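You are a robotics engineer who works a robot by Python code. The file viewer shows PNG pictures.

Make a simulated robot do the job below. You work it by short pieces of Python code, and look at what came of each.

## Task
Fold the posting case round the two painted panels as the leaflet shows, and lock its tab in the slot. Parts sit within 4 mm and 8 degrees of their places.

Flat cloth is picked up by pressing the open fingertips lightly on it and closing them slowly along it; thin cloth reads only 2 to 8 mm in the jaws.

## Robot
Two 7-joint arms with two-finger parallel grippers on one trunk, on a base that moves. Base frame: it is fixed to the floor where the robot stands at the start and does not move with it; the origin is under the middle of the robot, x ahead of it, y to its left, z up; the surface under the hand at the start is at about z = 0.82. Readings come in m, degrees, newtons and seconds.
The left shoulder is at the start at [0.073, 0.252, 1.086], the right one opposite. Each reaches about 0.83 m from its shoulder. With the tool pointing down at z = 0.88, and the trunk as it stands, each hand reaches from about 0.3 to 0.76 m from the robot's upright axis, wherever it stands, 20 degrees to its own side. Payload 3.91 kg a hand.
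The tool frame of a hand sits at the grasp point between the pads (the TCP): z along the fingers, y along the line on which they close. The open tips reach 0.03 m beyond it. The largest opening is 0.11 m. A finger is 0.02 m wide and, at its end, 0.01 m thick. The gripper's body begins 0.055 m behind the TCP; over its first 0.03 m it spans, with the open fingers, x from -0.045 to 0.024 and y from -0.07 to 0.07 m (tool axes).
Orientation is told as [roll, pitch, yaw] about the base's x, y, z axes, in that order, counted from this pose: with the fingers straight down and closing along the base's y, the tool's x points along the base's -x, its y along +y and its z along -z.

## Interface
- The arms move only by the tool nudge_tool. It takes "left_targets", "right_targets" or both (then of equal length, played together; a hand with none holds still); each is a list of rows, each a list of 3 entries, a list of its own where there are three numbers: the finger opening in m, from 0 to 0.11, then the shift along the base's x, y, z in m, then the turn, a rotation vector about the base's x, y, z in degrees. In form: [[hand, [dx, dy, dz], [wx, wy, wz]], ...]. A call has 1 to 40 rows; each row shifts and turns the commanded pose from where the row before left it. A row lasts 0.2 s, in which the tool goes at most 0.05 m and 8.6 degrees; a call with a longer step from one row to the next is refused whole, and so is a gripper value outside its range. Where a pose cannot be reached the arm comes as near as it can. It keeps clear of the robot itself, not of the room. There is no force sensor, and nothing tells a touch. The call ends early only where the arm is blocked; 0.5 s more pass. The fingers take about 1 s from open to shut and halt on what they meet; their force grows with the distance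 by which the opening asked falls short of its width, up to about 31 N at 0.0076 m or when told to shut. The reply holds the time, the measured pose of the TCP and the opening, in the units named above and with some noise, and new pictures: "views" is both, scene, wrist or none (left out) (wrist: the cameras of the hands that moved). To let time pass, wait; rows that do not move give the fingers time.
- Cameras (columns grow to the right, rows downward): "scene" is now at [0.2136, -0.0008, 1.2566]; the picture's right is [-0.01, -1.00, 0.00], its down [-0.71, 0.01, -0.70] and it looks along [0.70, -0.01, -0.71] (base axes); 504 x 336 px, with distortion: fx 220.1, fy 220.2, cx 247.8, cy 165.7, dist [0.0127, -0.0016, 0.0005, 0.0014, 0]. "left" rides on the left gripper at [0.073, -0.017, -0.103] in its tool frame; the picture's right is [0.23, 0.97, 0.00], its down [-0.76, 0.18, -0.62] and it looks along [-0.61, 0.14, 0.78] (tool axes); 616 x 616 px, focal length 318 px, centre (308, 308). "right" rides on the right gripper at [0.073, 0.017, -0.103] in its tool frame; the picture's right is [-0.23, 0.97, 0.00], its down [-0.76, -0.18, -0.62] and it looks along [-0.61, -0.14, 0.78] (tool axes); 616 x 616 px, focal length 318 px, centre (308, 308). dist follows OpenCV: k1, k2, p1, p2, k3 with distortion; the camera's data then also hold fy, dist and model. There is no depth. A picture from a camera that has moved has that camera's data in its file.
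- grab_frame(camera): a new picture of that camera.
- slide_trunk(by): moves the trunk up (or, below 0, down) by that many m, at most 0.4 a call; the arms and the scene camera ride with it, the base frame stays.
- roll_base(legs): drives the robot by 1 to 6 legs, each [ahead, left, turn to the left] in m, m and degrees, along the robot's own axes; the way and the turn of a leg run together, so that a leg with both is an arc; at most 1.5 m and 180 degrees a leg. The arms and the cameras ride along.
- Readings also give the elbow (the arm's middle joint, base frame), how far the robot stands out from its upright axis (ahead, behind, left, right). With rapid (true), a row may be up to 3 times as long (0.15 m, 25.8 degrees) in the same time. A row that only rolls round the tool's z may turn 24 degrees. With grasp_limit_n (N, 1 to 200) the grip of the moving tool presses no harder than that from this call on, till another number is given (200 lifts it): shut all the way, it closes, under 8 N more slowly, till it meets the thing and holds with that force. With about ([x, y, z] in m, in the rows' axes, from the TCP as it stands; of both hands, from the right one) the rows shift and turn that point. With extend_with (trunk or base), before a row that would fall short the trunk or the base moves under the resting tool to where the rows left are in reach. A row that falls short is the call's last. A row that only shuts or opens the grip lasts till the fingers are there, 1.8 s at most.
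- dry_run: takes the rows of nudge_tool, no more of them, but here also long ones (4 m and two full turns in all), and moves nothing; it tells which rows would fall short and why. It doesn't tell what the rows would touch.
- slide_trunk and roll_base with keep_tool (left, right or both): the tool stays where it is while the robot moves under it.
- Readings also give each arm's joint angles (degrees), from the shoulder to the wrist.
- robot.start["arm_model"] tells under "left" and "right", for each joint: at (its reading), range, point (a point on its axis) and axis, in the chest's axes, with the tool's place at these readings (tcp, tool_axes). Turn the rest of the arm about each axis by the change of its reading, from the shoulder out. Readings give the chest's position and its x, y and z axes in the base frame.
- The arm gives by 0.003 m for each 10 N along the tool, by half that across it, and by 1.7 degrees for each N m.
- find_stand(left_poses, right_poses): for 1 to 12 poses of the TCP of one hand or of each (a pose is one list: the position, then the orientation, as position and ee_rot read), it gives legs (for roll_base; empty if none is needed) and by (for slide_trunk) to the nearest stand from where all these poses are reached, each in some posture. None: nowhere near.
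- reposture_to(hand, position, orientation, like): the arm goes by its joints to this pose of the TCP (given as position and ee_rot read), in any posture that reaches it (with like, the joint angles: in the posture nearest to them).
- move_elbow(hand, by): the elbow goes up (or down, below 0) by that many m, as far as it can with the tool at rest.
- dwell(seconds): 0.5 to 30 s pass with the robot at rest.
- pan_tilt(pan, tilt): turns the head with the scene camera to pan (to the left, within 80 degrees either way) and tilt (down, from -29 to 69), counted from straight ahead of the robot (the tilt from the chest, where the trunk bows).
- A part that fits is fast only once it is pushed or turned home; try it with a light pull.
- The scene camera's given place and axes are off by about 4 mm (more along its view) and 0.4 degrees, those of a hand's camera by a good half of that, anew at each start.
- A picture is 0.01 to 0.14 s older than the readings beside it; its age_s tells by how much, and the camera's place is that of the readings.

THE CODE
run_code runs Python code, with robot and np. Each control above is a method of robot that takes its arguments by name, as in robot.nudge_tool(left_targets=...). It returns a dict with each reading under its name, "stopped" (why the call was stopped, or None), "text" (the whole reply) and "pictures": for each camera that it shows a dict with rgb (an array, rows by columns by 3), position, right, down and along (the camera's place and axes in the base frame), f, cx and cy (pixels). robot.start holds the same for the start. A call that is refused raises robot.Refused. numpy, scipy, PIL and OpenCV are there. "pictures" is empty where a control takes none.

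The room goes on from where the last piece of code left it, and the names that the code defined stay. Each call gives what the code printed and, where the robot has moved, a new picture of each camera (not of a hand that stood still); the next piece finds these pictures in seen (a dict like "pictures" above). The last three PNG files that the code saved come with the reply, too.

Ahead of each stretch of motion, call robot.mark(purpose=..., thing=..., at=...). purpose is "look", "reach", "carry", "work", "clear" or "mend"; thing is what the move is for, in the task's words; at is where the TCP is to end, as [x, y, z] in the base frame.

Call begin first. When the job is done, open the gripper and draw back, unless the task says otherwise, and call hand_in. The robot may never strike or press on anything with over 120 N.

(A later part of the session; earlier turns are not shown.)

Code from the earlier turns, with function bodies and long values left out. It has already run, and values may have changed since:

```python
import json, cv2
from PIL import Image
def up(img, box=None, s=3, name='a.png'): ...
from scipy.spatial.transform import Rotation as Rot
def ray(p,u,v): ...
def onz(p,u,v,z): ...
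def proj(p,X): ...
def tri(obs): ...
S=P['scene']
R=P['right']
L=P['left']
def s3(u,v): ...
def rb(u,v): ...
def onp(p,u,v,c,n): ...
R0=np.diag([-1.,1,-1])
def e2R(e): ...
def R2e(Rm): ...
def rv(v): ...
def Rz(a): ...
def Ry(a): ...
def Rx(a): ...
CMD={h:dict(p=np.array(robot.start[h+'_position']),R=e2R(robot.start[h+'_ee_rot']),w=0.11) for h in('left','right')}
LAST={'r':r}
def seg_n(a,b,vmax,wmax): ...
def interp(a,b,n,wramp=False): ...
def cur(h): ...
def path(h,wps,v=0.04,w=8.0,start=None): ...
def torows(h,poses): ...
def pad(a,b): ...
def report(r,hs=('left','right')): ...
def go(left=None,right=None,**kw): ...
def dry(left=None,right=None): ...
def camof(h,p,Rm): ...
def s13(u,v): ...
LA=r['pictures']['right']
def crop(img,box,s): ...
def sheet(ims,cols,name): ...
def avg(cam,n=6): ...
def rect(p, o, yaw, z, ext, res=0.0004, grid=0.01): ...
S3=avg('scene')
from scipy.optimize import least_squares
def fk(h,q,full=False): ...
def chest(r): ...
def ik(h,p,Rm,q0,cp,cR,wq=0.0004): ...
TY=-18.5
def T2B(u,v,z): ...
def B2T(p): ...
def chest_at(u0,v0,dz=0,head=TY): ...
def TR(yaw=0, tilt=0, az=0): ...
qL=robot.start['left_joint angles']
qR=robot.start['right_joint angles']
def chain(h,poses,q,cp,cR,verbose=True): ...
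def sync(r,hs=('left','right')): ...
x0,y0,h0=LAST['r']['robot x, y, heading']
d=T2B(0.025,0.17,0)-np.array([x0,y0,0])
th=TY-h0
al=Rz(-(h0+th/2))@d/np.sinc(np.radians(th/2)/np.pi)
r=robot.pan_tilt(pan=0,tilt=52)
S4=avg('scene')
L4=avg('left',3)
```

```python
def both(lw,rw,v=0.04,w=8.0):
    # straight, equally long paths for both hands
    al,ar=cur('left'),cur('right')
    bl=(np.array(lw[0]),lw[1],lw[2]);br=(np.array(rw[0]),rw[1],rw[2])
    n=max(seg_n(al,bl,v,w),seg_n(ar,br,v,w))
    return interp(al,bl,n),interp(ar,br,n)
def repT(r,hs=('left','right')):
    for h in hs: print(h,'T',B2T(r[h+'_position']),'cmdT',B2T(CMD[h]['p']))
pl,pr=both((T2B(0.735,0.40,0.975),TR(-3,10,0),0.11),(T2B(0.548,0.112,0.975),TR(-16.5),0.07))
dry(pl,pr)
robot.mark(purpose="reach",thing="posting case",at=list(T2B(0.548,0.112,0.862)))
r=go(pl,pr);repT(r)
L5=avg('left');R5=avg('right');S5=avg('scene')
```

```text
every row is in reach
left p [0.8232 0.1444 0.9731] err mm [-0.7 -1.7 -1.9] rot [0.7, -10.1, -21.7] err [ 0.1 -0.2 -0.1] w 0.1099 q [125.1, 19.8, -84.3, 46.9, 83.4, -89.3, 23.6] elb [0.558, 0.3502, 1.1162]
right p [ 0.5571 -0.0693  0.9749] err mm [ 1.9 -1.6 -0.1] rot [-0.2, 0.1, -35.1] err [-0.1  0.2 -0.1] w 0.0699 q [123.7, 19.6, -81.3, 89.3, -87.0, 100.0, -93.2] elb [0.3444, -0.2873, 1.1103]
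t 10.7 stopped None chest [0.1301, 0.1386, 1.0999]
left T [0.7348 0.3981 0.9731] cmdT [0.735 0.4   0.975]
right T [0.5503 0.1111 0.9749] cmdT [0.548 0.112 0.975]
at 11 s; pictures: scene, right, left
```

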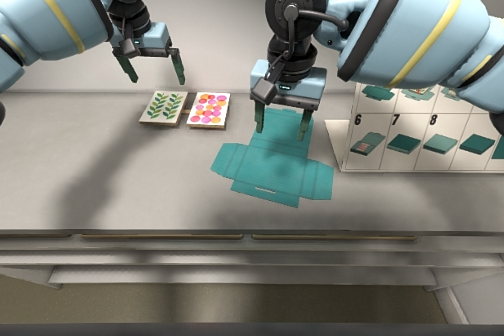

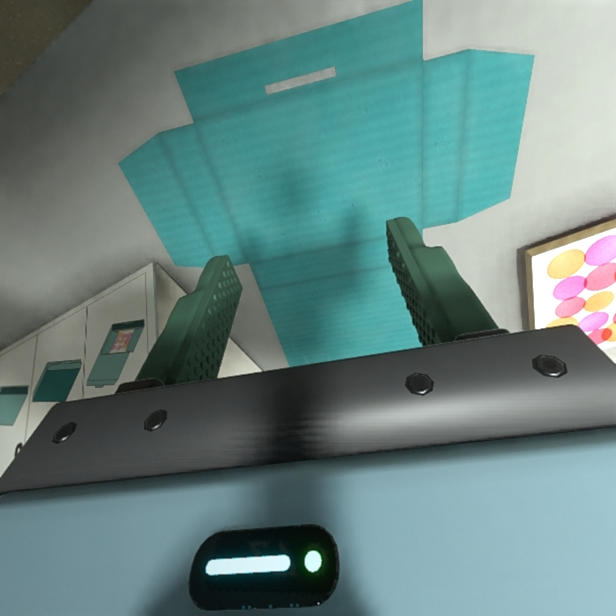

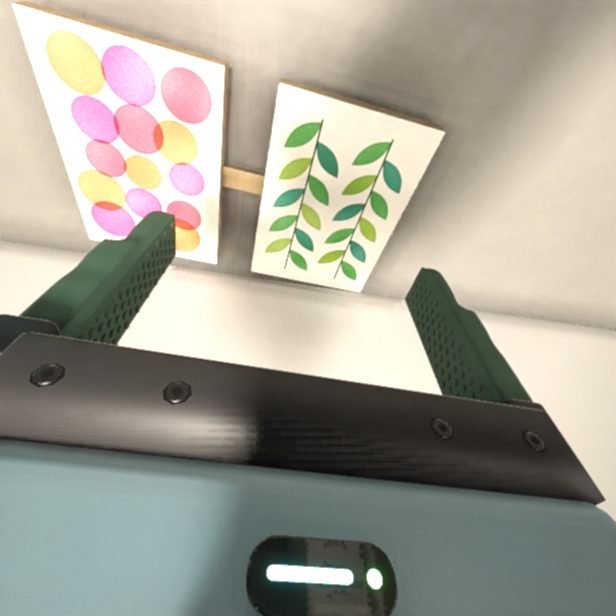

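```python
def gridcrop(img,box,s,step=10):
    im=np.array(crop(img,box,s))
    for u in range((box[0]//step+1)*step,box[2],step):
        x=int((u-box[0]+.5)*s); cv2.line(im,(x,0),(x,6),(255,0,0),1)
        if u%(2*step)==0: cv2.putText(im,str(u),(x-12,18),0,0.4,(255,0,0),1)
        for v in range((box[1]//step+1)*step,box[3],step):
            cv2.circle(im,(x,int((v-box[1]+.5)*s)),1,(255,0,0),-1)
    for v in range((box[1]//step+1)*step,box[3],step):
        if v%(2*step)==0: cv2.putText(im,str(v),(2,int((v-box[1]+.5)*s)+4),0,0.4,(255,0,0),1)
    return Image.fromarray(im)
gridcrop(L5['rgb'],(0,0,470,320),3.2).save('a.png')
sheet([gridcrop(S5['rgb'],(130,82,240,137),12,5),gridcrop(R5['rgb'],(506,210,616,265),12,5)],1,'b.png')
sheet([gridcrop(R5['rgb'],(160,240,260,340),7),gridcrop(R5['rgb'],(375,205,475,305),7),gridcrop(S4['rgb'],(25,130,85,195),11),gridcrop(S4['rgb'],(140,130,200,195),11)],2,'c.png')
```

```text
at 11 s; pictures: a.png, b.png, c.png
```

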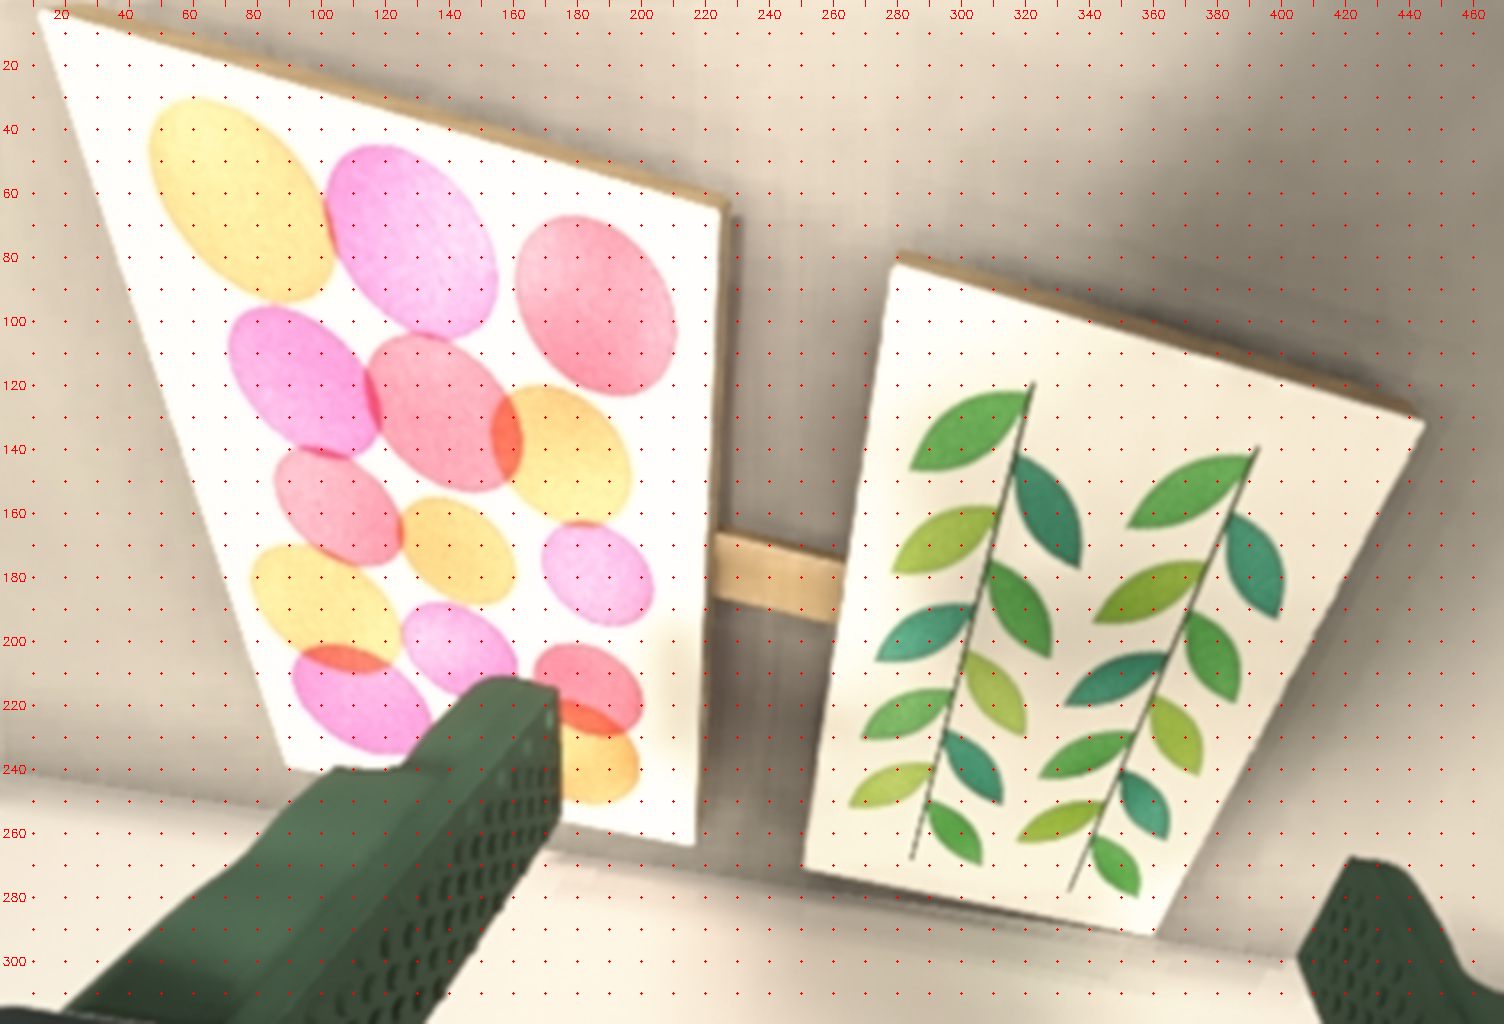

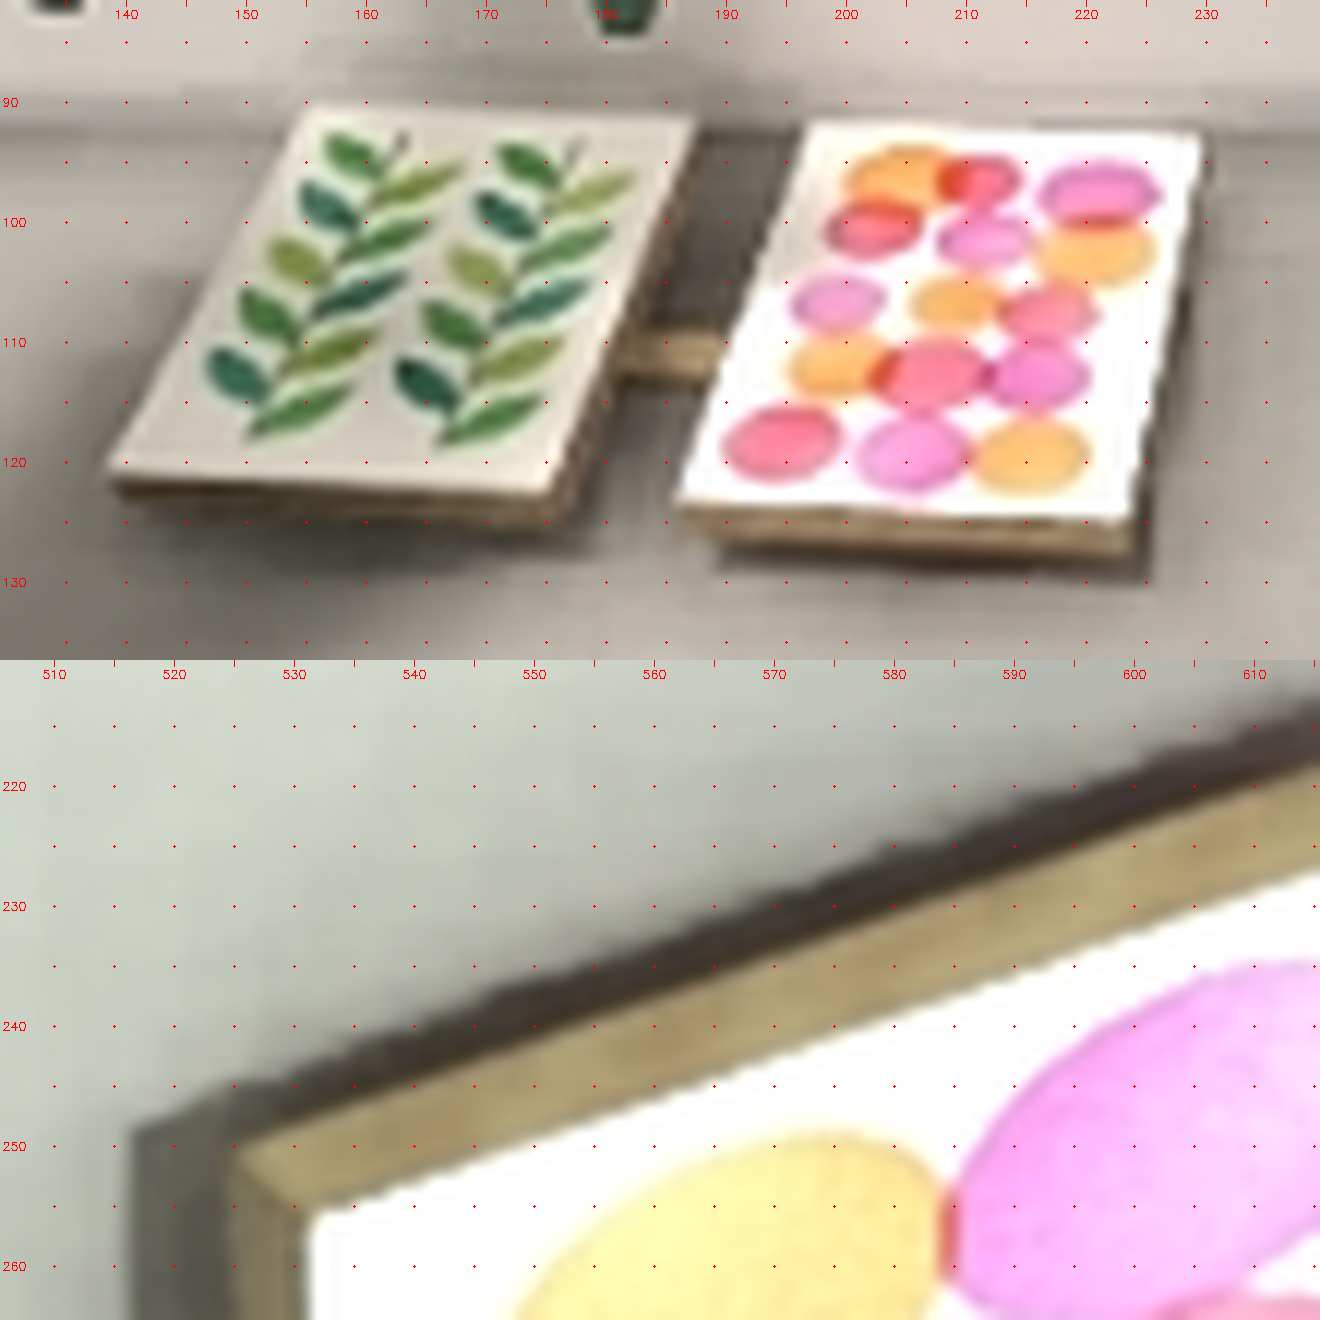

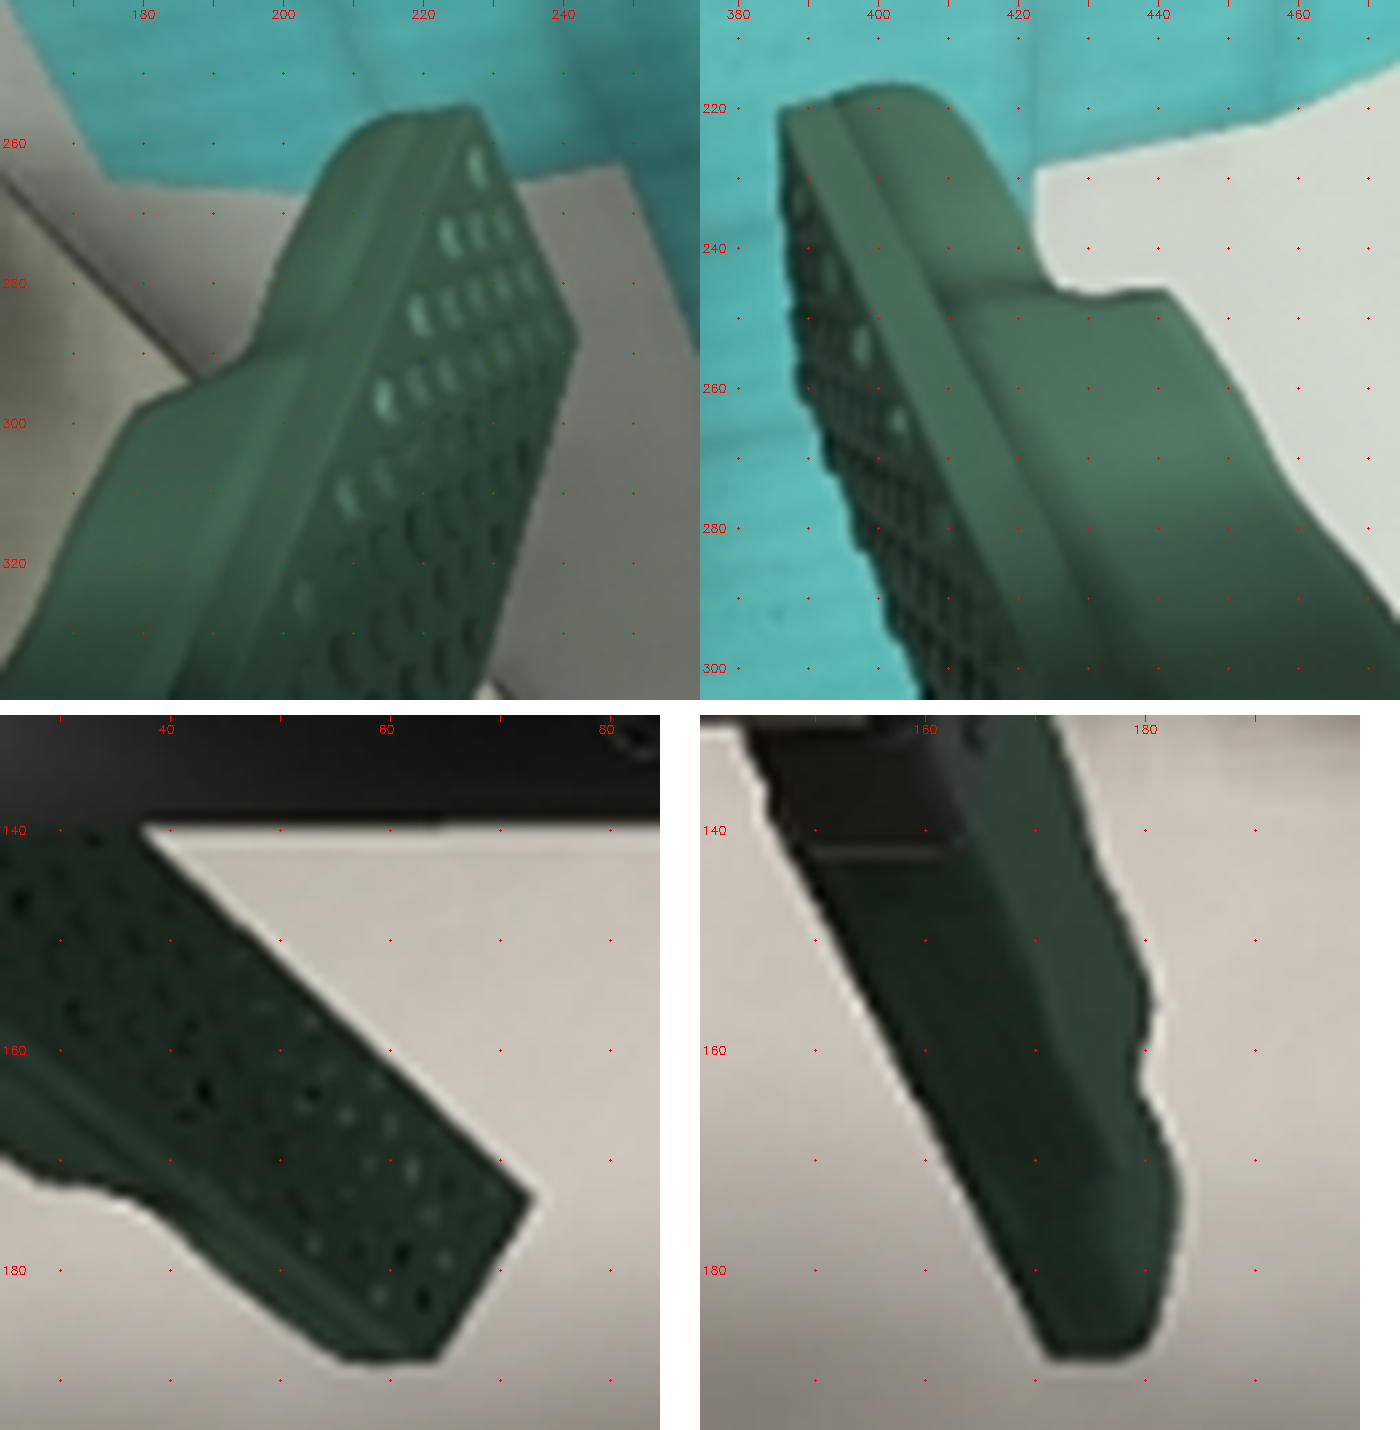

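```python
from scipy.ndimage import map_coordinates, gaussian_filter
def corr(p,c,be=None):
    M=np.stack([p['right'],p['down'],p['along']],1).astype(float)
    U_,_,Vt=np.linalg.svd(M);M=U_@Vt
    pos=np.array(p['position'])+M@c[:3];M=M@Rot.from_rotvec(c[3:]).as_matrix()
    if be is not None:
        Rb=Rot.from_rotvec([0,0,be[2]]).as_matrix();pos=Rb@pos+np.array([be[0],be[1],0]);M=Rb@M
    q=dict(p);q.update(position=pos,right=M[:,0],down=M[:,1],along=M[:,2]);return q
def outline(d):
    a,b,hs,fl,tp,hf,hb,ll,lf,g=d  # half length(v), half depth(u), side wall, flap, taper, front wall, back wall, lid, lid flap, gap
    segs=[]
    for s in(1,-1):
        pts=[(-b-hf,0),(-b-hf,s*a),(-b+g,s*a),(-b+g,s*(a+hs)),(-b+g+tp,s*(a+hs+fl)),(b-g-tp,s*(a+hs+fl)),(b-g,s*(a+hs)),(b-g,s*a),(b+hb+ll,s*a)]
        for i in range(len(pts)-1): segs.append((pts[i],pts[i+1],s))
        segs.append(((b+hb+ll+lf,s*0.064),(b+hb+ll+lf,s*0.028),s))
    return segs
def place(pose,uv,z):
    uv=np.atleast_2d(uv);c_,s_=np.cos(pose[2]),np.sin(pose[2])
    T=np.stack([pose[0]+c_*uv[:,0]-s_*uv[:,1],pose[1]+s_*uv[:,0]+c_*uv[:,1],np.broadcast_to(z,len(uv))],1)
    return T@Rz(TY).T
def samp(img,pts): 
    return np.stack([map_coordinates(img[...,k].astype(float),[pts[:,1],pts[:,0]],order=1,mode='nearest') for k in range(3)],1)
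def tealness(c): return ((c[...,1]+c[...,2])/2-c[...,0])/(c.sum(-1)/3+10)
def find_edges(p,A,B,ok,k=5,margin=4,step=3,feat=None):
    a,b=proj(p,[A,B]);Ln=np.linalg.norm(b-a)
    if Ln<2*margin+2 or min((A-p['position'])@p['along'],(B-p['position'])@p['along'])<0.02: return []
    t=(b-a)/Ln;nn=np.array([-t[1],t[0]]);out=[];H,W=p['rgb'].shape[:2]
    ss=np.arange(-k,k+.01,0.25)
    for s in np.arange(margin,Ln-margin,step):
        c0=a+t*s
        if not(k+1<c0[0]<W-k-2 and k+1<c0[1]<H-k-2): continue
        col=samp(p['rgb'],c0+ss[:,None]*nn)
        if not ok(col): continue
        f=feat(col) if feat else col[:,0]
        g=np.abs(np.gradient(gaussian_filter(f,2)));i=np.argmax(g)
        if i<4 or i>len(ss)-5: continue
        wv=g[i-4:i+5]**2;out.append(c0+nn*(ss[i-4:i+5]@wv/wv.sum()))
    return out
def ok_case(col):
    t0,t1=tealness(col[:3].mean(0)),tealness(col[-3:].mean(0))
    if t0<t1: col=col[::-1];t0,t1=t1,t0
    i,o=col[:3].mean(0),col[-3:].mean(0)
    return t0>0.35 and t1<0.12 and i[1]>90 and i[2]>0.85*i[1] and o[0]>100
def linres(p,A,B,pts):
    ro=[ray(p,*q)[1] for q in pts] if False else None
    m=proj(p,[A,(A+B)/2,B]);t=m[2]-m[0];t/=np.linalg.norm(t);nn=np.array([-t[1],t[0]])
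    if 'dist' in p:
        mm=proj(p,A+np.linspace(0,1,7)[:,None]*(B-A));return (pts-m[0])@nn-np.interp((pts-m[0])@t,(mm-m[0])@t,(mm-m[0])@nn)
    return (pts-m[0])@nn
views=[('scene',S,1),('scene',S3,1),('right',R,1),('left',L,1),('right',LA,1),('scene',S4,0),('left',L4,0),('right',R5,0),('left',L5,0),('scene',S5,0)]
CI={'scene':0,'left':6,'right':12}
x0=np.r_[np.zeros(18),np.zeros(3), 0.548,0.112,np.radians(-16.5),0.832, 0.0755,0.057,0.0268,0.038,0.012,0.0275,0.029,0.117,0.021,0.0015, 0.757,0.405,np.radians(-3),0.752,0.278,np.radians(-3),0.072,0.052,0.853]
def cam(x,v): return corr(v[1],x[CI[v[0]]:CI[v[0]]+6],x[18:21] if v[2] else None)
def pan_c(x,k): 
    a,b=x[41:43];return place(x[35+3*k:38+3*k],[(-a,b),(-a,-b),(a,-b),(a,b)],x[43])
# hand-picked panel corners: near-left, near-right, far-right, far-left
def la(u,v): return ((u+.5)/3.2-.5,(v+.5)/3.2-.5)
def sb(u,v): return (130+(u+.5)/12-.5,82+(v+.5)/12-.5)
pobs=[(8,0,0,la(1424,424)),(8,0,1,la(894,264)),(8,0,2,la(804,867)),(8,0,3,la(1154,935)),(8,1,0,la(721,210)),(8,1,1,la(38,11)),(8,1,2,la(287,765)),(8,1,3,la(695,845)),
      (9,0,0,sb(108,468)),(9,0,1,sb(548,490)),(9,0,2,sb(695,120)),(9,0,3,sb(305,105)),(9,1,0,sb(677,500)),(9,1,1,sb(1127,517)),(9,1,2,sb(1203,135)),(9,1,3,sb(808,123)),(7,1,1,(531,255.7))]
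for (k,i,uv) in [(0,0,(527,368)),(0,1,(611,386)),(0,2,(671,316)),(0,3,(595,301)),(1,0,(637,397)),(1,1,(730,417)),(1,2,(777,340)),(1,3,(695,322))]: pobs.append((0,k,i,s3(*uv)[1:]))
fobs=[('right',[0.01,-0.035,0.03],(227.6,254.6)),('right',[-0.01,-0.035,0.03],(242.2,288.3)),('right',[0.01,0.035,0.03],(385.7,220.3)),('left',[0.01,-0.055,0.03],la(558,689)),('left',[0.01,0.055,0.03],la(1351,857)),('left',[-0.01,0.055,0.03],la(1298,958))]
rr=LAST['r']
def t2w(h,r,pt): return np.array(r[h+'_position'])+e2R(r[h+'_ee_rot'])@np.array(pt)
for h,pt,uv in fobs: print(h,pt,uv,proj(R5 if h=='right' else L5,t2w(h,rr,pt)))
def collect(x,k):
    E=[]
    for vi,v in enumerate(views):
        p=cam(x,v)
        for si,(a,b,s) in enumerate(outline(x[25:35])):
            A,B=place(x[21:24],[a,b],x[24]);pts=find_edges(p,A,B,ok_case,k=k,margin=3)
            if len(pts)>=2: E.append((vi,si,np.array(pts)))
    return E
sig=np.r_[[.003,.003,.005]+[.007]*3,([.002,.002,.003]+[.004]*3)*2,.002,.002,.003]
def res(x,E,usef=True):
    out=[x[:21]/sig];cams=[cam(x,v) for v in views];sg=outline(x[25:35])
    for vi,si,pts in E:
        A,B=place(x[21:24],sg[si][:2],x[24]);out.append(linres(cams[vi],A,B,pts)/(0.35*np.sqrt(len(pts))))
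    pc=[pan_c(x,0),pan_c(x,1)]
    for vi,k,i,uv in pobs: out.append((proj(cams[vi],pc[k][i])[0]-uv)/0.6)
    if usef:
        for h,pt,uv in fobs: out.append((proj(cams[7 if h=='right' else 8],t2w(h,rr,pt))[0]-uv)/1.0)
    return np.concatenate(out)
x=x0.copy()
for k in(7,4):
    E=collect(x,k);s=least_squares(res,x,args=(E,),x_scale=0.001,loss='soft_l1');x=s.x
    print(len(E),s.cost)
sd=np.sqrt(np.diag(np.linalg.inv(s.jac.T@s.jac)))
print('cams',x[:18].reshape(3,6)*1000,'base',x[18:21]*1000)
print('case',x[21:25],np.degrees(x[23]),sd[21:25]);print('dims',x[25:35]*1000)
print('panels',x[35:],np.degrees(x[[37,40]]),sd[35:])
XB=x.copy()
```

```text
right [0.01, -0.035, 0.03] (227.6, 254.6) [[230.9464 255.3207]]
right [-0.01, -0.035, 0.03] (242.2, 288.3) [[245.5964 289.2868]]
right [0.01, 0.035, 0.03] (385.7, 220.3) [[380.8172 223.5348]]
left [0.01, -0.055, 0.03] (174.03125, 214.96875) [[184.1591 207.4615]]
left [0.01, 0.055, 0.03] (421.84375, 267.46875) [[422.6407 258.6266]]
left [-0.01, 0.055, 0.03] (405.28125, 299.03125) [[405.2808 291.9875]]
122 62.12598842975294
134 55.31817572928021
code16:89: RuntimeWarning: invalid value encountered in sqrt
  sd=np.sqrt(np.diag(np.linalg.inv(s.jac.T@s.jac)))
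cams [[ 0.574  -0.733  -1.7651 -6.6381 -0.572   1.8446]
 [ 2.0711 -4.799   2.9774 -6.3871  4.674  -2.9022]
 [-0.1515 -0.185   4.4454 -0.9762 -3.8749 -3.2518]] base [-0.3206 -0.7254  0.0598]
case [ 0.5566  0.115  -0.2957  0.8189] -16.944280074941506 [   nan 0.0004 0.0012    nan]
dims [  78.0618  -84.4936   27.4396   40.2662   12.0165  172.1686 -904.0103 -823.8394 2043.1244 -142.4571]
panels [ 0.7771  0.4233 -0.0643  0.7679  0.2882 -0.0664  0.0742  0.0524  0.8406] [-3.6837 -3.8042] [0.0008 0.0005 0.0033 0.0006 0.0004 0.0031 0.0003 0.0002 0.0006]
at 11 s; pictures: none, as the robot has not moved
```

```python
def res2(x,E,usef=False):
    return np.r_[res(x,E,usef),(x[34]-0.0015)/1e-4,(x[31]-0.029)/1e-4,(x[33]-0.021)/1e-4]
x=XB.copy();x[25:35]=x0[25:35]*1.03
for k in(7,4,3):
    E=collect(x,k);s=least_squares(res2,x,args=(E,),x_scale=0.001,loss='soft_l1');x=s.x
    print(len(E),s.cost)
sd=np.sqrt(np.diag(np.linalg.inv(s.jac.T@s.jac)))
print('cams',x[:18].reshape(3,6)*1000,'base',x[18:21]*1000)
print('case',x[21:25],np.degrees(x[23]),sd[21:25]);print('dims',x[25:35]*1000)
print('panels',x[35:],np.degrees(x[[37,40]]),sd[35:])
XB=x.copy()
cams=[cam(x,v) for v in views];sg=outline(x[25:35])
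for vi in range(len(views)):
    rs=[linres(cams[vi],*place(x[21:24],sg[si][:2],x[24]),pts) for v_,si,pts in E if v_==vi]
    if rs: print(vi,views[vi][0],len(rs),np.round([r_.mean() for r_ in rs],1))
for vi,k,i,uv in pobs: print(vi,k,i,(proj(cams[vi],pan_c(x,k)[i])[0]-uv).round(1),end='; ')
print()
for h,pt,uv in fobs: print(h,pt,np.round(uv,1),proj(cams[7 if h=='right' else 8],t2w(h,rr,pt)))
```

```text
132 49.38606610084098
134 36.04302380459545
134 34.71268277602648
cams [[ 0.1472 -0.5266 -3.2522 -4.9956 -1.3453  2.0945]
 [ 4.4639 -0.9631  1.9258 -1.628   2.2061  0.3478]
 [ 0.2928 -0.1086  2.8608 -1.9023 -3.4528 -1.1403]] base [ 0.0512 -0.6205  0.0319]
case [ 0.5564  0.116  -0.2973  0.8204] -17.03375540919559 [0.0006 0.0007 0.0012 0.0009]
dims [ 78.0639  59.4335  27.4379  40.3475  12.051   28.177   29.     121.6941  21.       1.5   ]
panels [ 0.7786  0.4258 -0.0685  0.7688  0.2895 -0.069   0.0747  0.0529  0.8417] [-3.9244 -3.9555] [0.0011 0.0011 0.0034 0.0009 0.0009 0.0031 0.0003 0.0002 0.001 ]
0 scene 17 [ 0.   0.  -0.1  0.2  0.  -0.2 -0.  -0.2 -0.1  0.1 -0.1 -0.1  0.1  0.2  0.1  0.   0. ]
1 scene 18 [-0.2 -0.1 -0.1 -0.  -0.1 -0.1 -0.1 -0.1 -0.1  0.1  0.2 -0.   0.2 -0.1  0.2  0.3 -0.   0.3]
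2 right 13 [ 0.1 -0.4  0.1 -0.1 -0.2  0.  -0.1 -0.1 -0.1 -0.1 -0.   0.1 -0. ]
3 left 16 [-0.1  0.3  0.1 -0.   0.2  0.2  0.   0.2  0.2 -0.1  0.1  0.2 -0.2 -0.1 -0.1 -0.4]
4 right 6 [ 0.   0.2 -0.  -0.1  0.1  0.2]
5 scene 18 [-0.2  0.1  0.  -0.1 -0.  -0.1 -0.  -0.1  0.   0.1 -0.   0.4  0.1 -0.2  0.   0.2 -0.3  0. ]
6 left 14 [-0.1  0.1  0.1 -0.   0.  -0.3 -0.3  0.1  0.2  0.2 -0.   0.1  0.4  0.3]
7 right 15 [ 0.1  0.   0.1  0.1 -0.3  0.1  0.3 -0.1  0.1  0.   0.   0.2 -0.2 -0.3  0.1]
9 scene 17 [-0.1  0.   0.  -0.1 -0.  -0.2  0.  -0.1  0.   0.1 -0.   0.4  0.  -0.2 -0.   0.2 -0.2]
8 0 0 [ 0.  -0.5]; 8 0 1 [-0.1  0.5]; 8 0 2 [ 0.1 -0.1]; 8 0 3 [-0.6 -0.2]; 8 1 0 [-0.2  0.4]; 8 1 1 [ 0.1 -0.7]; 8 1 2 [ 0.6 -0.1]; 8 1 3 [ 0.1 -0.2]; 9 0 0 [-0.8  0.2]; 9 0 1 [-0.4  0.1]; 9 0 2 [ 0.1 -0.3]; 9 0 3 [ 0.2 -0.4]; 9 1 0 [-0.3 -0.1]; 9 1 1 [-0.1  0.2]; 9 1 2 [0.1 0.3]; 9 1 3 [ 0.1 -0.1]; 7 1 1 [-0.4  1.2]; 0 0 0 [-0.8 -1.2]; 0 0 1 [-0.7 -0.1]; 0 0 2 [0.2 0.2]; 0 0 3 [-0.1 -0.3]; 0 1 0 [-0.8 -1.5]; 0 1 1 [-0.7 -0.3]; 0 1 2 [ 0.5 -0.1]; 0 1 3 [-0.1 -0.1]; 
right [0.01, -0.035, 0.03] [227.6 254.6] [[229.9985 253.8547]]
right [-0.01, -0.035, 0.03] [242.2 288.3] [[245.0304 288.4938]]
right [0.01, 0.035, 0.03] [385.7 220.3] [[382.9512 221.3703]]
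left [0.01, -0.055, 0.03] [174. 215.] [[170.7882 207.6789]]
left [0.01, 0.055, 0.03] [421.8 267.5] [[413.8358 259.4851]]
left [-0.01, 0.055, 0.03] [405.3 299. ] [[396.8863 293.1328]]
at 11 s; pictures: none, as the robot has not moved
```

```python
def res3(y,E):
    x=y[:44];out=[res2(x,E)];cams=[cam(x,views[7]),cam(x,views[8])]
    for h,pt,uv in fobs:
        q=[np.sign(pt[0])*y[44],pt[1]+np.sign(pt[1])*y[45],y[46]]
        out.append((proj(cams[0 if h=='right' else 1],t2w(h,rr,q))[0]-uv)/1.0)
    out.append([(y[44]-0.01)/0.0005,(y[46]-0.03)/0.001])
    return np.concatenate(out)
s=least_squares(res3,np.r_[XB,0.01,0.001,0.03],args=(E,),x_scale=0.001,loss='soft_l1');y=s.x;x=y[:44];print(s.cost)
print('cams',x[:18].reshape(3,6)*1000,'base',x[18:21]*1000,'finger',y[44:]*1000)
print('case',x[21:25],np.degrees(x[23]));print('dims',x[25:35]*1000)
print('panels',x[35:],np.degrees(x[[37,40]]))
XB=x.copy();CC={k:XB[i:i+6].copy() for k,i in CI.items()}
def look(c,n=4): return corr(avg(c,n),CC[c])
ims=[rect(cam(XB,views[i]),(0,0),TY,0.8198,(0.36,0.46,-0.1,0.45),0.0004,0.01) for i in (9,6,7,0)]
Image.fromarray(np.vstack(ims)).save('a.png')
c0=XB[21:24].copy()
pp=place(c0,[(0.022,0)],0.860)[0]
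robot.mark(purpose="reach",thing="posting case",at=list(place(c0,[(0.022,0)],0.85)[0]))
r=go(right=path('right',[(pp+[0,0,0.02],TR(np.degrees(c0[2])),0.07),(pp,None,None,0.01)]));repT(r,['right'])
R6=look('right')
```

```text
44.660974924479994
cams [[ 0.4055 -1.5895 -2.6078 -6.5969 -0.3532  2.552 ]
 [ 1.2957 -4.1026  1.6217 -7.2417  6.3931 -1.8248]
 [ 0.0928  0.4806  3.6409 -1.3512 -4.1545 -2.1909]] base [-0.2854 -0.8634  0.2575] finger [ 9.6554  1.1359 28.9855]
case [ 0.5568  0.1152 -0.2968  0.82  ] -17.005390092675867
dims [ 78.0398  59.44    27.4309  40.3032  12.0398  28.186   29.     121.4757  21.       1.5   ]
panels [ 0.7767  0.423  -0.0641  0.7676  0.288  -0.0664  0.0742  0.0524  0.8423] [-3.6705 -3.8042]
right p [ 0.5841 -0.0826  0.861 ] err mm [ 1.6 -2.3  1. ] rot [-0.2, 0.0, -35.4] err [-0.2  0.1  0.1] w 0.0699 q [114.0, 18.6, -87.0, 83.2, -96.3, 90.3, -98.4] elb [0.3491, -0.2818, 1.0532]
t 12.1 stopped None chest [0.1303, 0.1386, 1.0999]
right T [0.5801 0.107  0.861 ] cmdT [0.5779 0.1087 0.86  ]
at 12 s; pictures: scene, right, a.png
```

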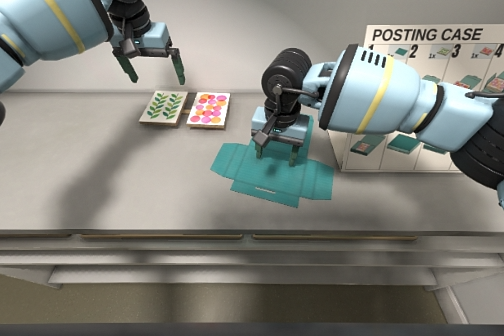

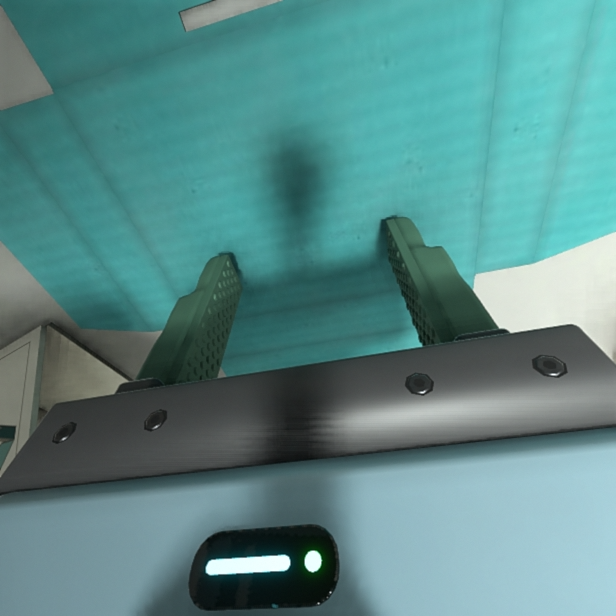

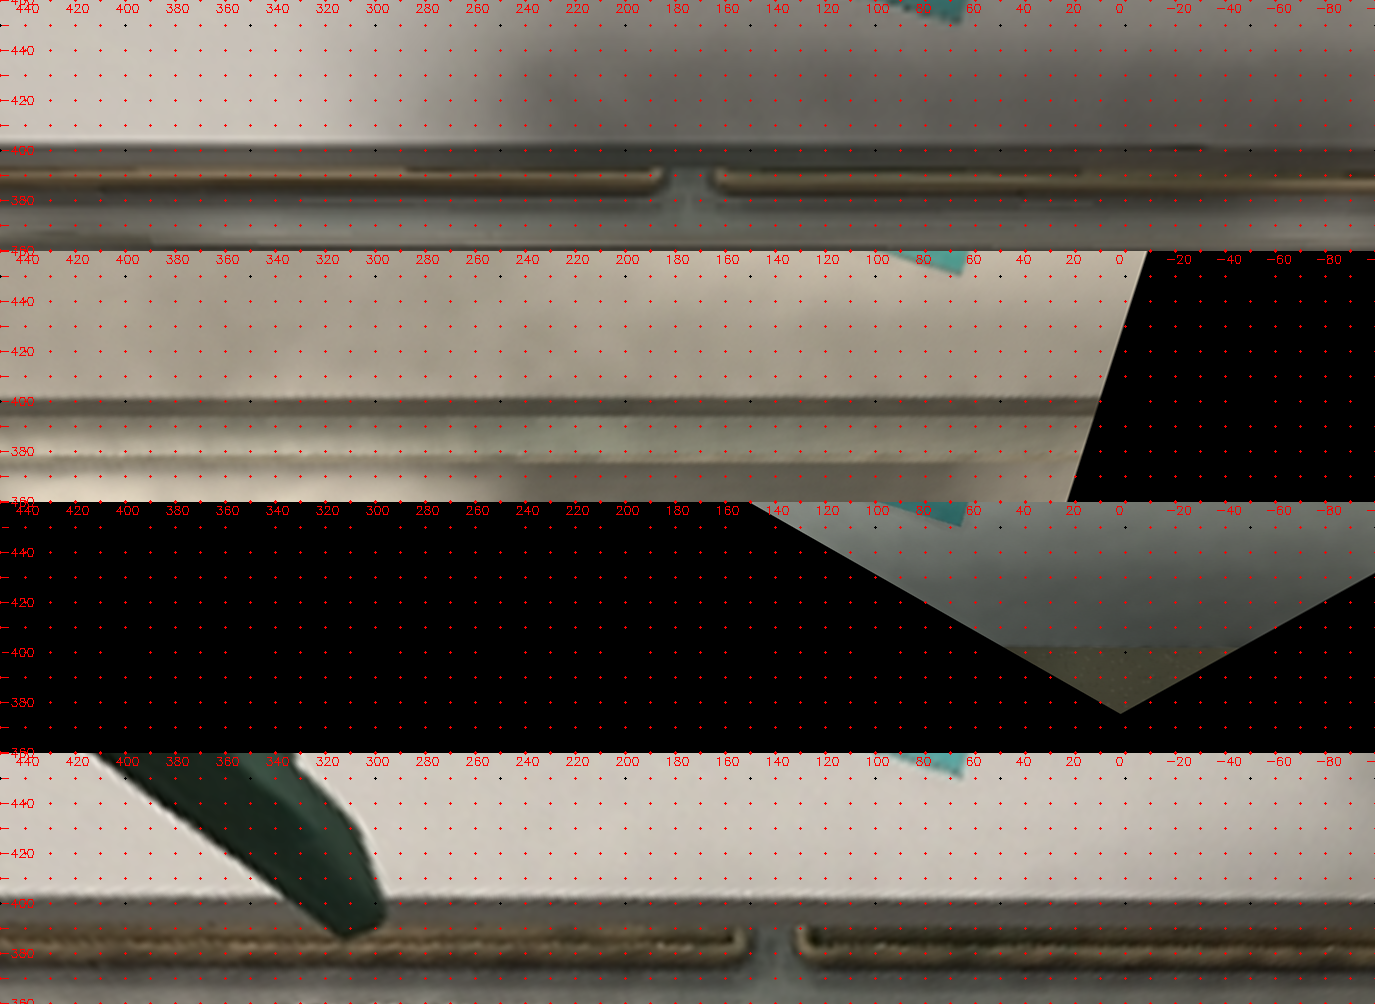

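```python
def rel(h,d,R_=None,w=None,n=1):
    a=cur(h);b=(a[0]+Rz(TY)@np.array(d,float),R_ if R_ is not None else a[1],a[2] if w is None else w)
    return interp(a,b,max(n,seg_n(a,b,0.04,8)))
r=go(right=rel('right',[0,0,-0.009],n=2))
r=go(right=rel('right',[0,0,-0.003],n=1))
```

```text
right p [ 0.5834 -0.0825  0.8517] err mm [ 0.9 -2.2  0.7] rot [-0.2, 0.0, -35.4] err [-0.2  0.1  0.1] w 0.0699 q [113.2, 18.5, -87.4, 82.9, -96.9, 89.6, -98.6] elb [0.3503, -0.283, 1.0507]
t 12.9 stopped None chest [0.1302, 0.1386, 1.0999]
right p [ 0.5835 -0.0825  0.8515] err mm [ 1.  -2.2  3.5] rot [-0.1, -0.1, -35.5] err [-0.1 -0.   0. ] w 0.0699 q [113.1, 18.6, -87.4, 82.9, -97.0, 89.4, -98.6] elb [0.3482, -0.2825, 1.048]
t 13.3 stopped None chest [0.1288, 0.1382, 1.0996]
at 13 s; pictures: scene, right
```

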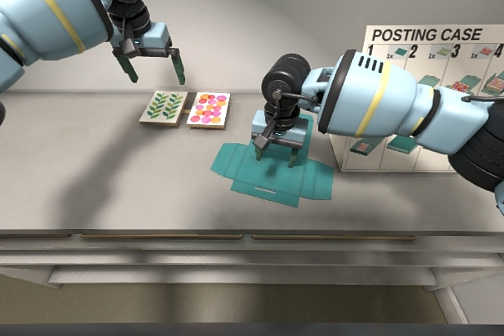

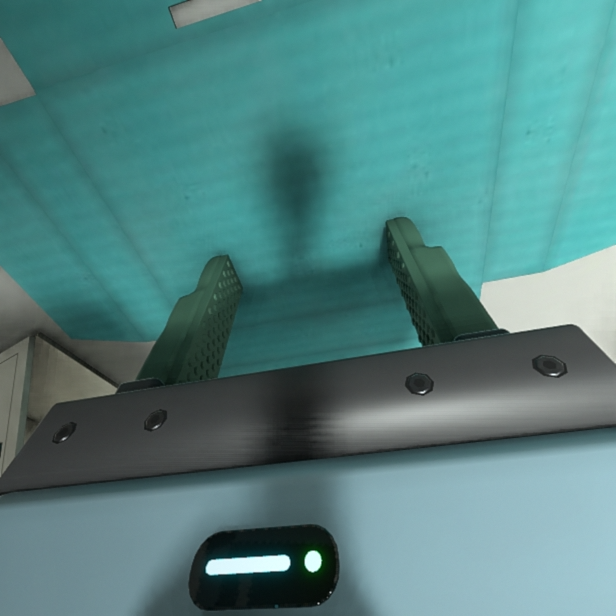

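```python
ZB=0.8215
r=LAST['r'];pm=B2T(r['right_position'])
off=Rz(-np.degrees(c0[2]))@np.array([pm[0]-c0[0],pm[1]-c0[1],0]);print(off)
CT=np.array([0.432,0.17])
dtot=np.array([CT[0]+off[0]-pm[0],CT[1]+off[1]-pm[1],0]);print(dtot)
robot.mark(purpose="carry",thing="posting case",at=list(T2B(*(pm+dtot))))
Ra=CMD['right']['R'].copy();ya=-np.degrees(c0[2])
r=go(right=rel('right',dtot/3+[0,0,0.0005],Rz(ya/3)@Ra,n=3))
def fitcase(pics,pose,z=ZB,ks=(8,4),segs=None,verbose=True):
    sg=outline(XB[25:35]);pose=np.array(pose,float)
    for k in ks:
        E_=[]
        for p in pics:
            for si,(a,b,s_) in enumerate(sg):
                if segs is not None and si not in segs: continue
                A,B=place(pose,[a,b],z);pts=find_edges(p,A,B,ok_case,k=k,margin=3)
                if len(pts)>=2:E_.append((p,si,np.array(pts)))
        f=lambda q:np.concatenate([linres(p,*place(q,sg[si][:2],z),pts)/np.sqrt(len(pts)) for p,si,pts in E_])
        s=least_squares(f,pose,x_scale=0.001,loss='soft_l1',f_scale=0.2);pose=s.x
    if verbose: print('case',pose[:2],np.degrees(pose[2]).round(2),'n',len(E_),'cost',round(s.cost,2))
    return pose
g=np.r_[c0[:2]+dtot[:2]/3,c0[2]*2/3];print('expect',g[:2],np.degrees(g[2]))
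fitcase([look('scene',2)],g);fitcase([look('right',2)],g)
```

```text
[ 0.0241 -0.0013  0.    ]
[-0.1234  0.0618  0.    ]
right p [ 0.5517 -0.0508  0.8519] err mm [ 1.7 -3.1  3.4] rot [0.0, -0.3, -30.1] err [-0.1 -0.3 -0.3] w 0.0701 q [112.8, 18.7, -87.9, 91.7, -97.7, 89.8, -95.4] elb [0.349, -0.2826, 1.0479]
t 14.3 stopped None chest [0.129, 0.1381, 1.0996]
expect [0.5157 0.1358] -11.336926728450578
case [0.5292 0.128 ] -15.63 n 13 cost 0.14
case [0.5321 0.1282] -14.49 n 1 cost 0.0
at 14 s; pictures: scene, right
```

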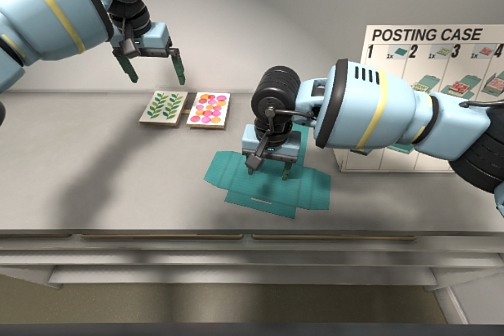

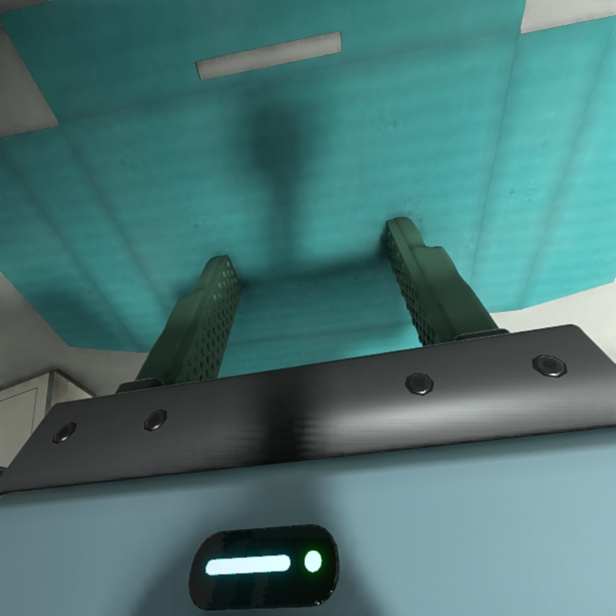

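```python
pics=[look('scene',2),look('right',2)]
c1=fitcase(pics,[0.5292,0.128,np.radians(-15.6)])
def handincase(h,c):
    pm=B2T(LAST['r'][h+'_position']);return Rz(-np.degrees(c[2]))@np.array([pm[0]-c[0],pm[1]-c[1],0])
print(handincase('right',c1))
Ra=CMD['right']['R'].copy()
ps=rel('right',[0,0,-0.0012]);ps+=path('right',[(ps[-1][0]+Rz(TY)@np.array([-0.03,0.015,0]),Rz(6)@Ra,None)],v=0.006,start=ps[-1])
r=go(right=ps)
g=c1+[-0.03,0.0135,np.radians(5)]
pics=[look('scene',2),look('right',2)]
c2=fitcase(pics[:1],g);c2=fitcase(pics,c2);print(handincase('right',c2))
```

```text
case [0.5296 0.1279] -15.54 n 18 cost 1.87
[0.0096 0.0016 0.    ]
right p [ 0.5281 -0.0268  0.8509] err mm [ 1.8 -2.9  3.6] rot [0.0, -0.3, -24.3] err [-0.1 -0.3 -0.5] w 0.07 q [113.8, 17.9, -89.4, 96.9, -97.0, 89.3, -95.1] elb [0.3511, -0.2813, 1.0482]
t 16.1 stopped None chest [0.1292, 0.1376, 1.0967]
case [0.5073 0.1396] -12.52 n 11 cost 0.16
case [0.5097 0.1403] -12.4 n 17 cost 2.06
[-0.0008  0.0018  0.    ]
at 16 s; pictures: scene, right
```

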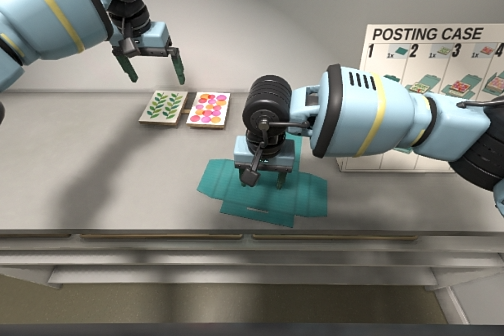

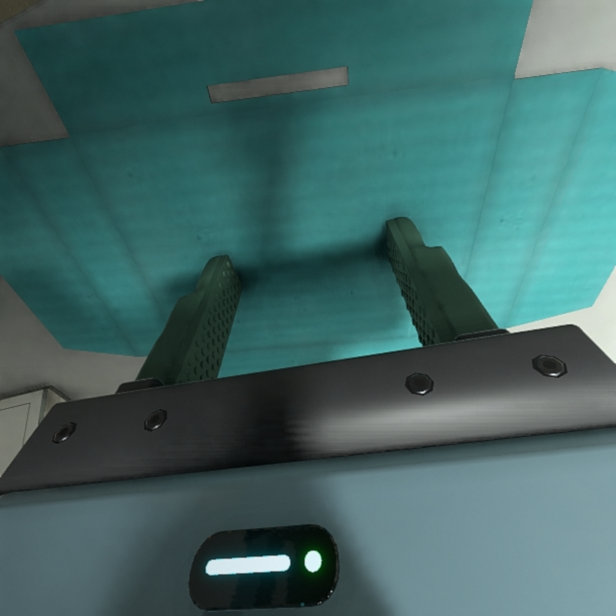

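```python
robot.mark(purpose="carry",thing="posting case",at=list(T2B(0.48,0.17,0.85)))
a=cur('right');e=np.array(LAST['r']['right_position'])-a[0];e[2]=0
pn=place(c2,[(0.098,0.0)],0.8478)[0]-e
Rn=TR(np.degrees(c2[2]))
ps=path('right',[(a[0]+[0,0,0.012]+0.15*(pn-a[0]),None,0.11),(pn+[0,0,0.012],Rn,0.11,0.03),(pn+[0,0,0.005],None,None),(pn,None,None)])
ps+=path('right',[(pn+Rz(TY)@np.array([-0.06,0.032,0]),Rz(10)@Rn,None)],v=0.012,start=ps[-1])
r=go(right=ps)
g=c2+[-0.04,0.008,np.radians(6.5)]
pics=[look('scene',2),look('right',2)]
c3=fitcase(pics[:1],g,ks=(10,6,4));c3=fitcase(pics,c3,ks=(4,));print(handincase('right',c3))
```

```text
right p [ 0.565  -0.0296  0.8516] err mm [ 1.5 -2.8  3.8] rot [0.0, -0.3, -21.1] err [-0.1 -0.3 -0.2] w 0.1102 q [113.9, 14.4, -88.9, 87.0, -96.7, 89.1, -104.7] elb [0.3597, -0.2614, 1.0506]
t 19.0 stopped None chest [0.1293, 0.1375, 1.0967]
case [0.4553 0.1527] -5.36 n 9 cost 0.08
case [0.4558 0.153 ] -5.38 n 15 cost 1.95
[0.0891 0.0066 0.    ]
at 19 s; pictures: scene, right
```

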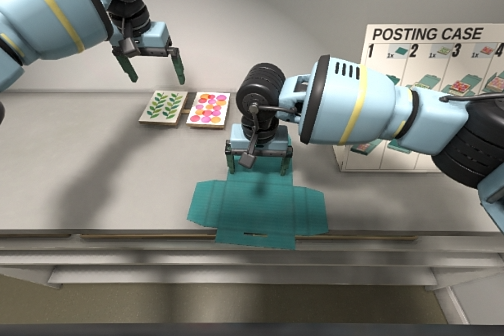

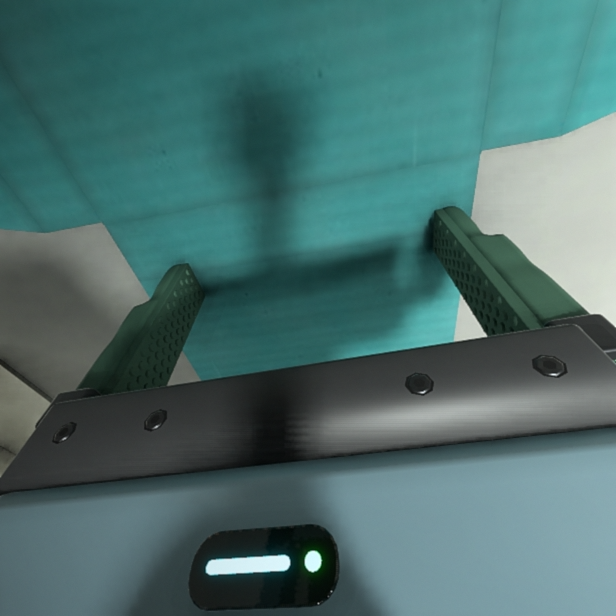

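```python
a=cur('right')
r=go(right=path('right',[(a[0]+Rz(TY)@np.array([-0.0275,0.011,0]),Rz(7.5)@a[1],None)],v=0.008))
g=np.array([0.432,0.153,0])
pics=[look('scene',2),look('right',2)]
c4=fitcase(pics[:1],g,ks=(8,4));c4=fitcase(pics,c4,ks=(4,));print(handincase('right',c4))
Image.fromarray(rect(pics[0],(0,0),TY,ZB,(0.32,0.56,-0.03,0.33),0.0003,0.01)).save('a.png')
```

```text
right p [ 0.5427 -0.0099  0.8519] err mm [ 1.8 -2.3  4.1] rot [0.0, -0.1, -13.5] err [-0.  -0.1 -0.1] w 0.11 q [113.8, 14.1, -89.3, 92.1, -96.8, 89.3, -106.9] elb [0.3636, -0.2604, 1.0491]
t 20.2 stopped None chest [0.1293, 0.1375, 1.0967]
case [0.4303 0.1522] 1.27 n 9 cost 0.15
case [0.4315 0.1523] 1.39 n 12 cost 2.04
[0.0865 0.0085 0.    ]
at 20 s; pictures: scene, right, a.png
```

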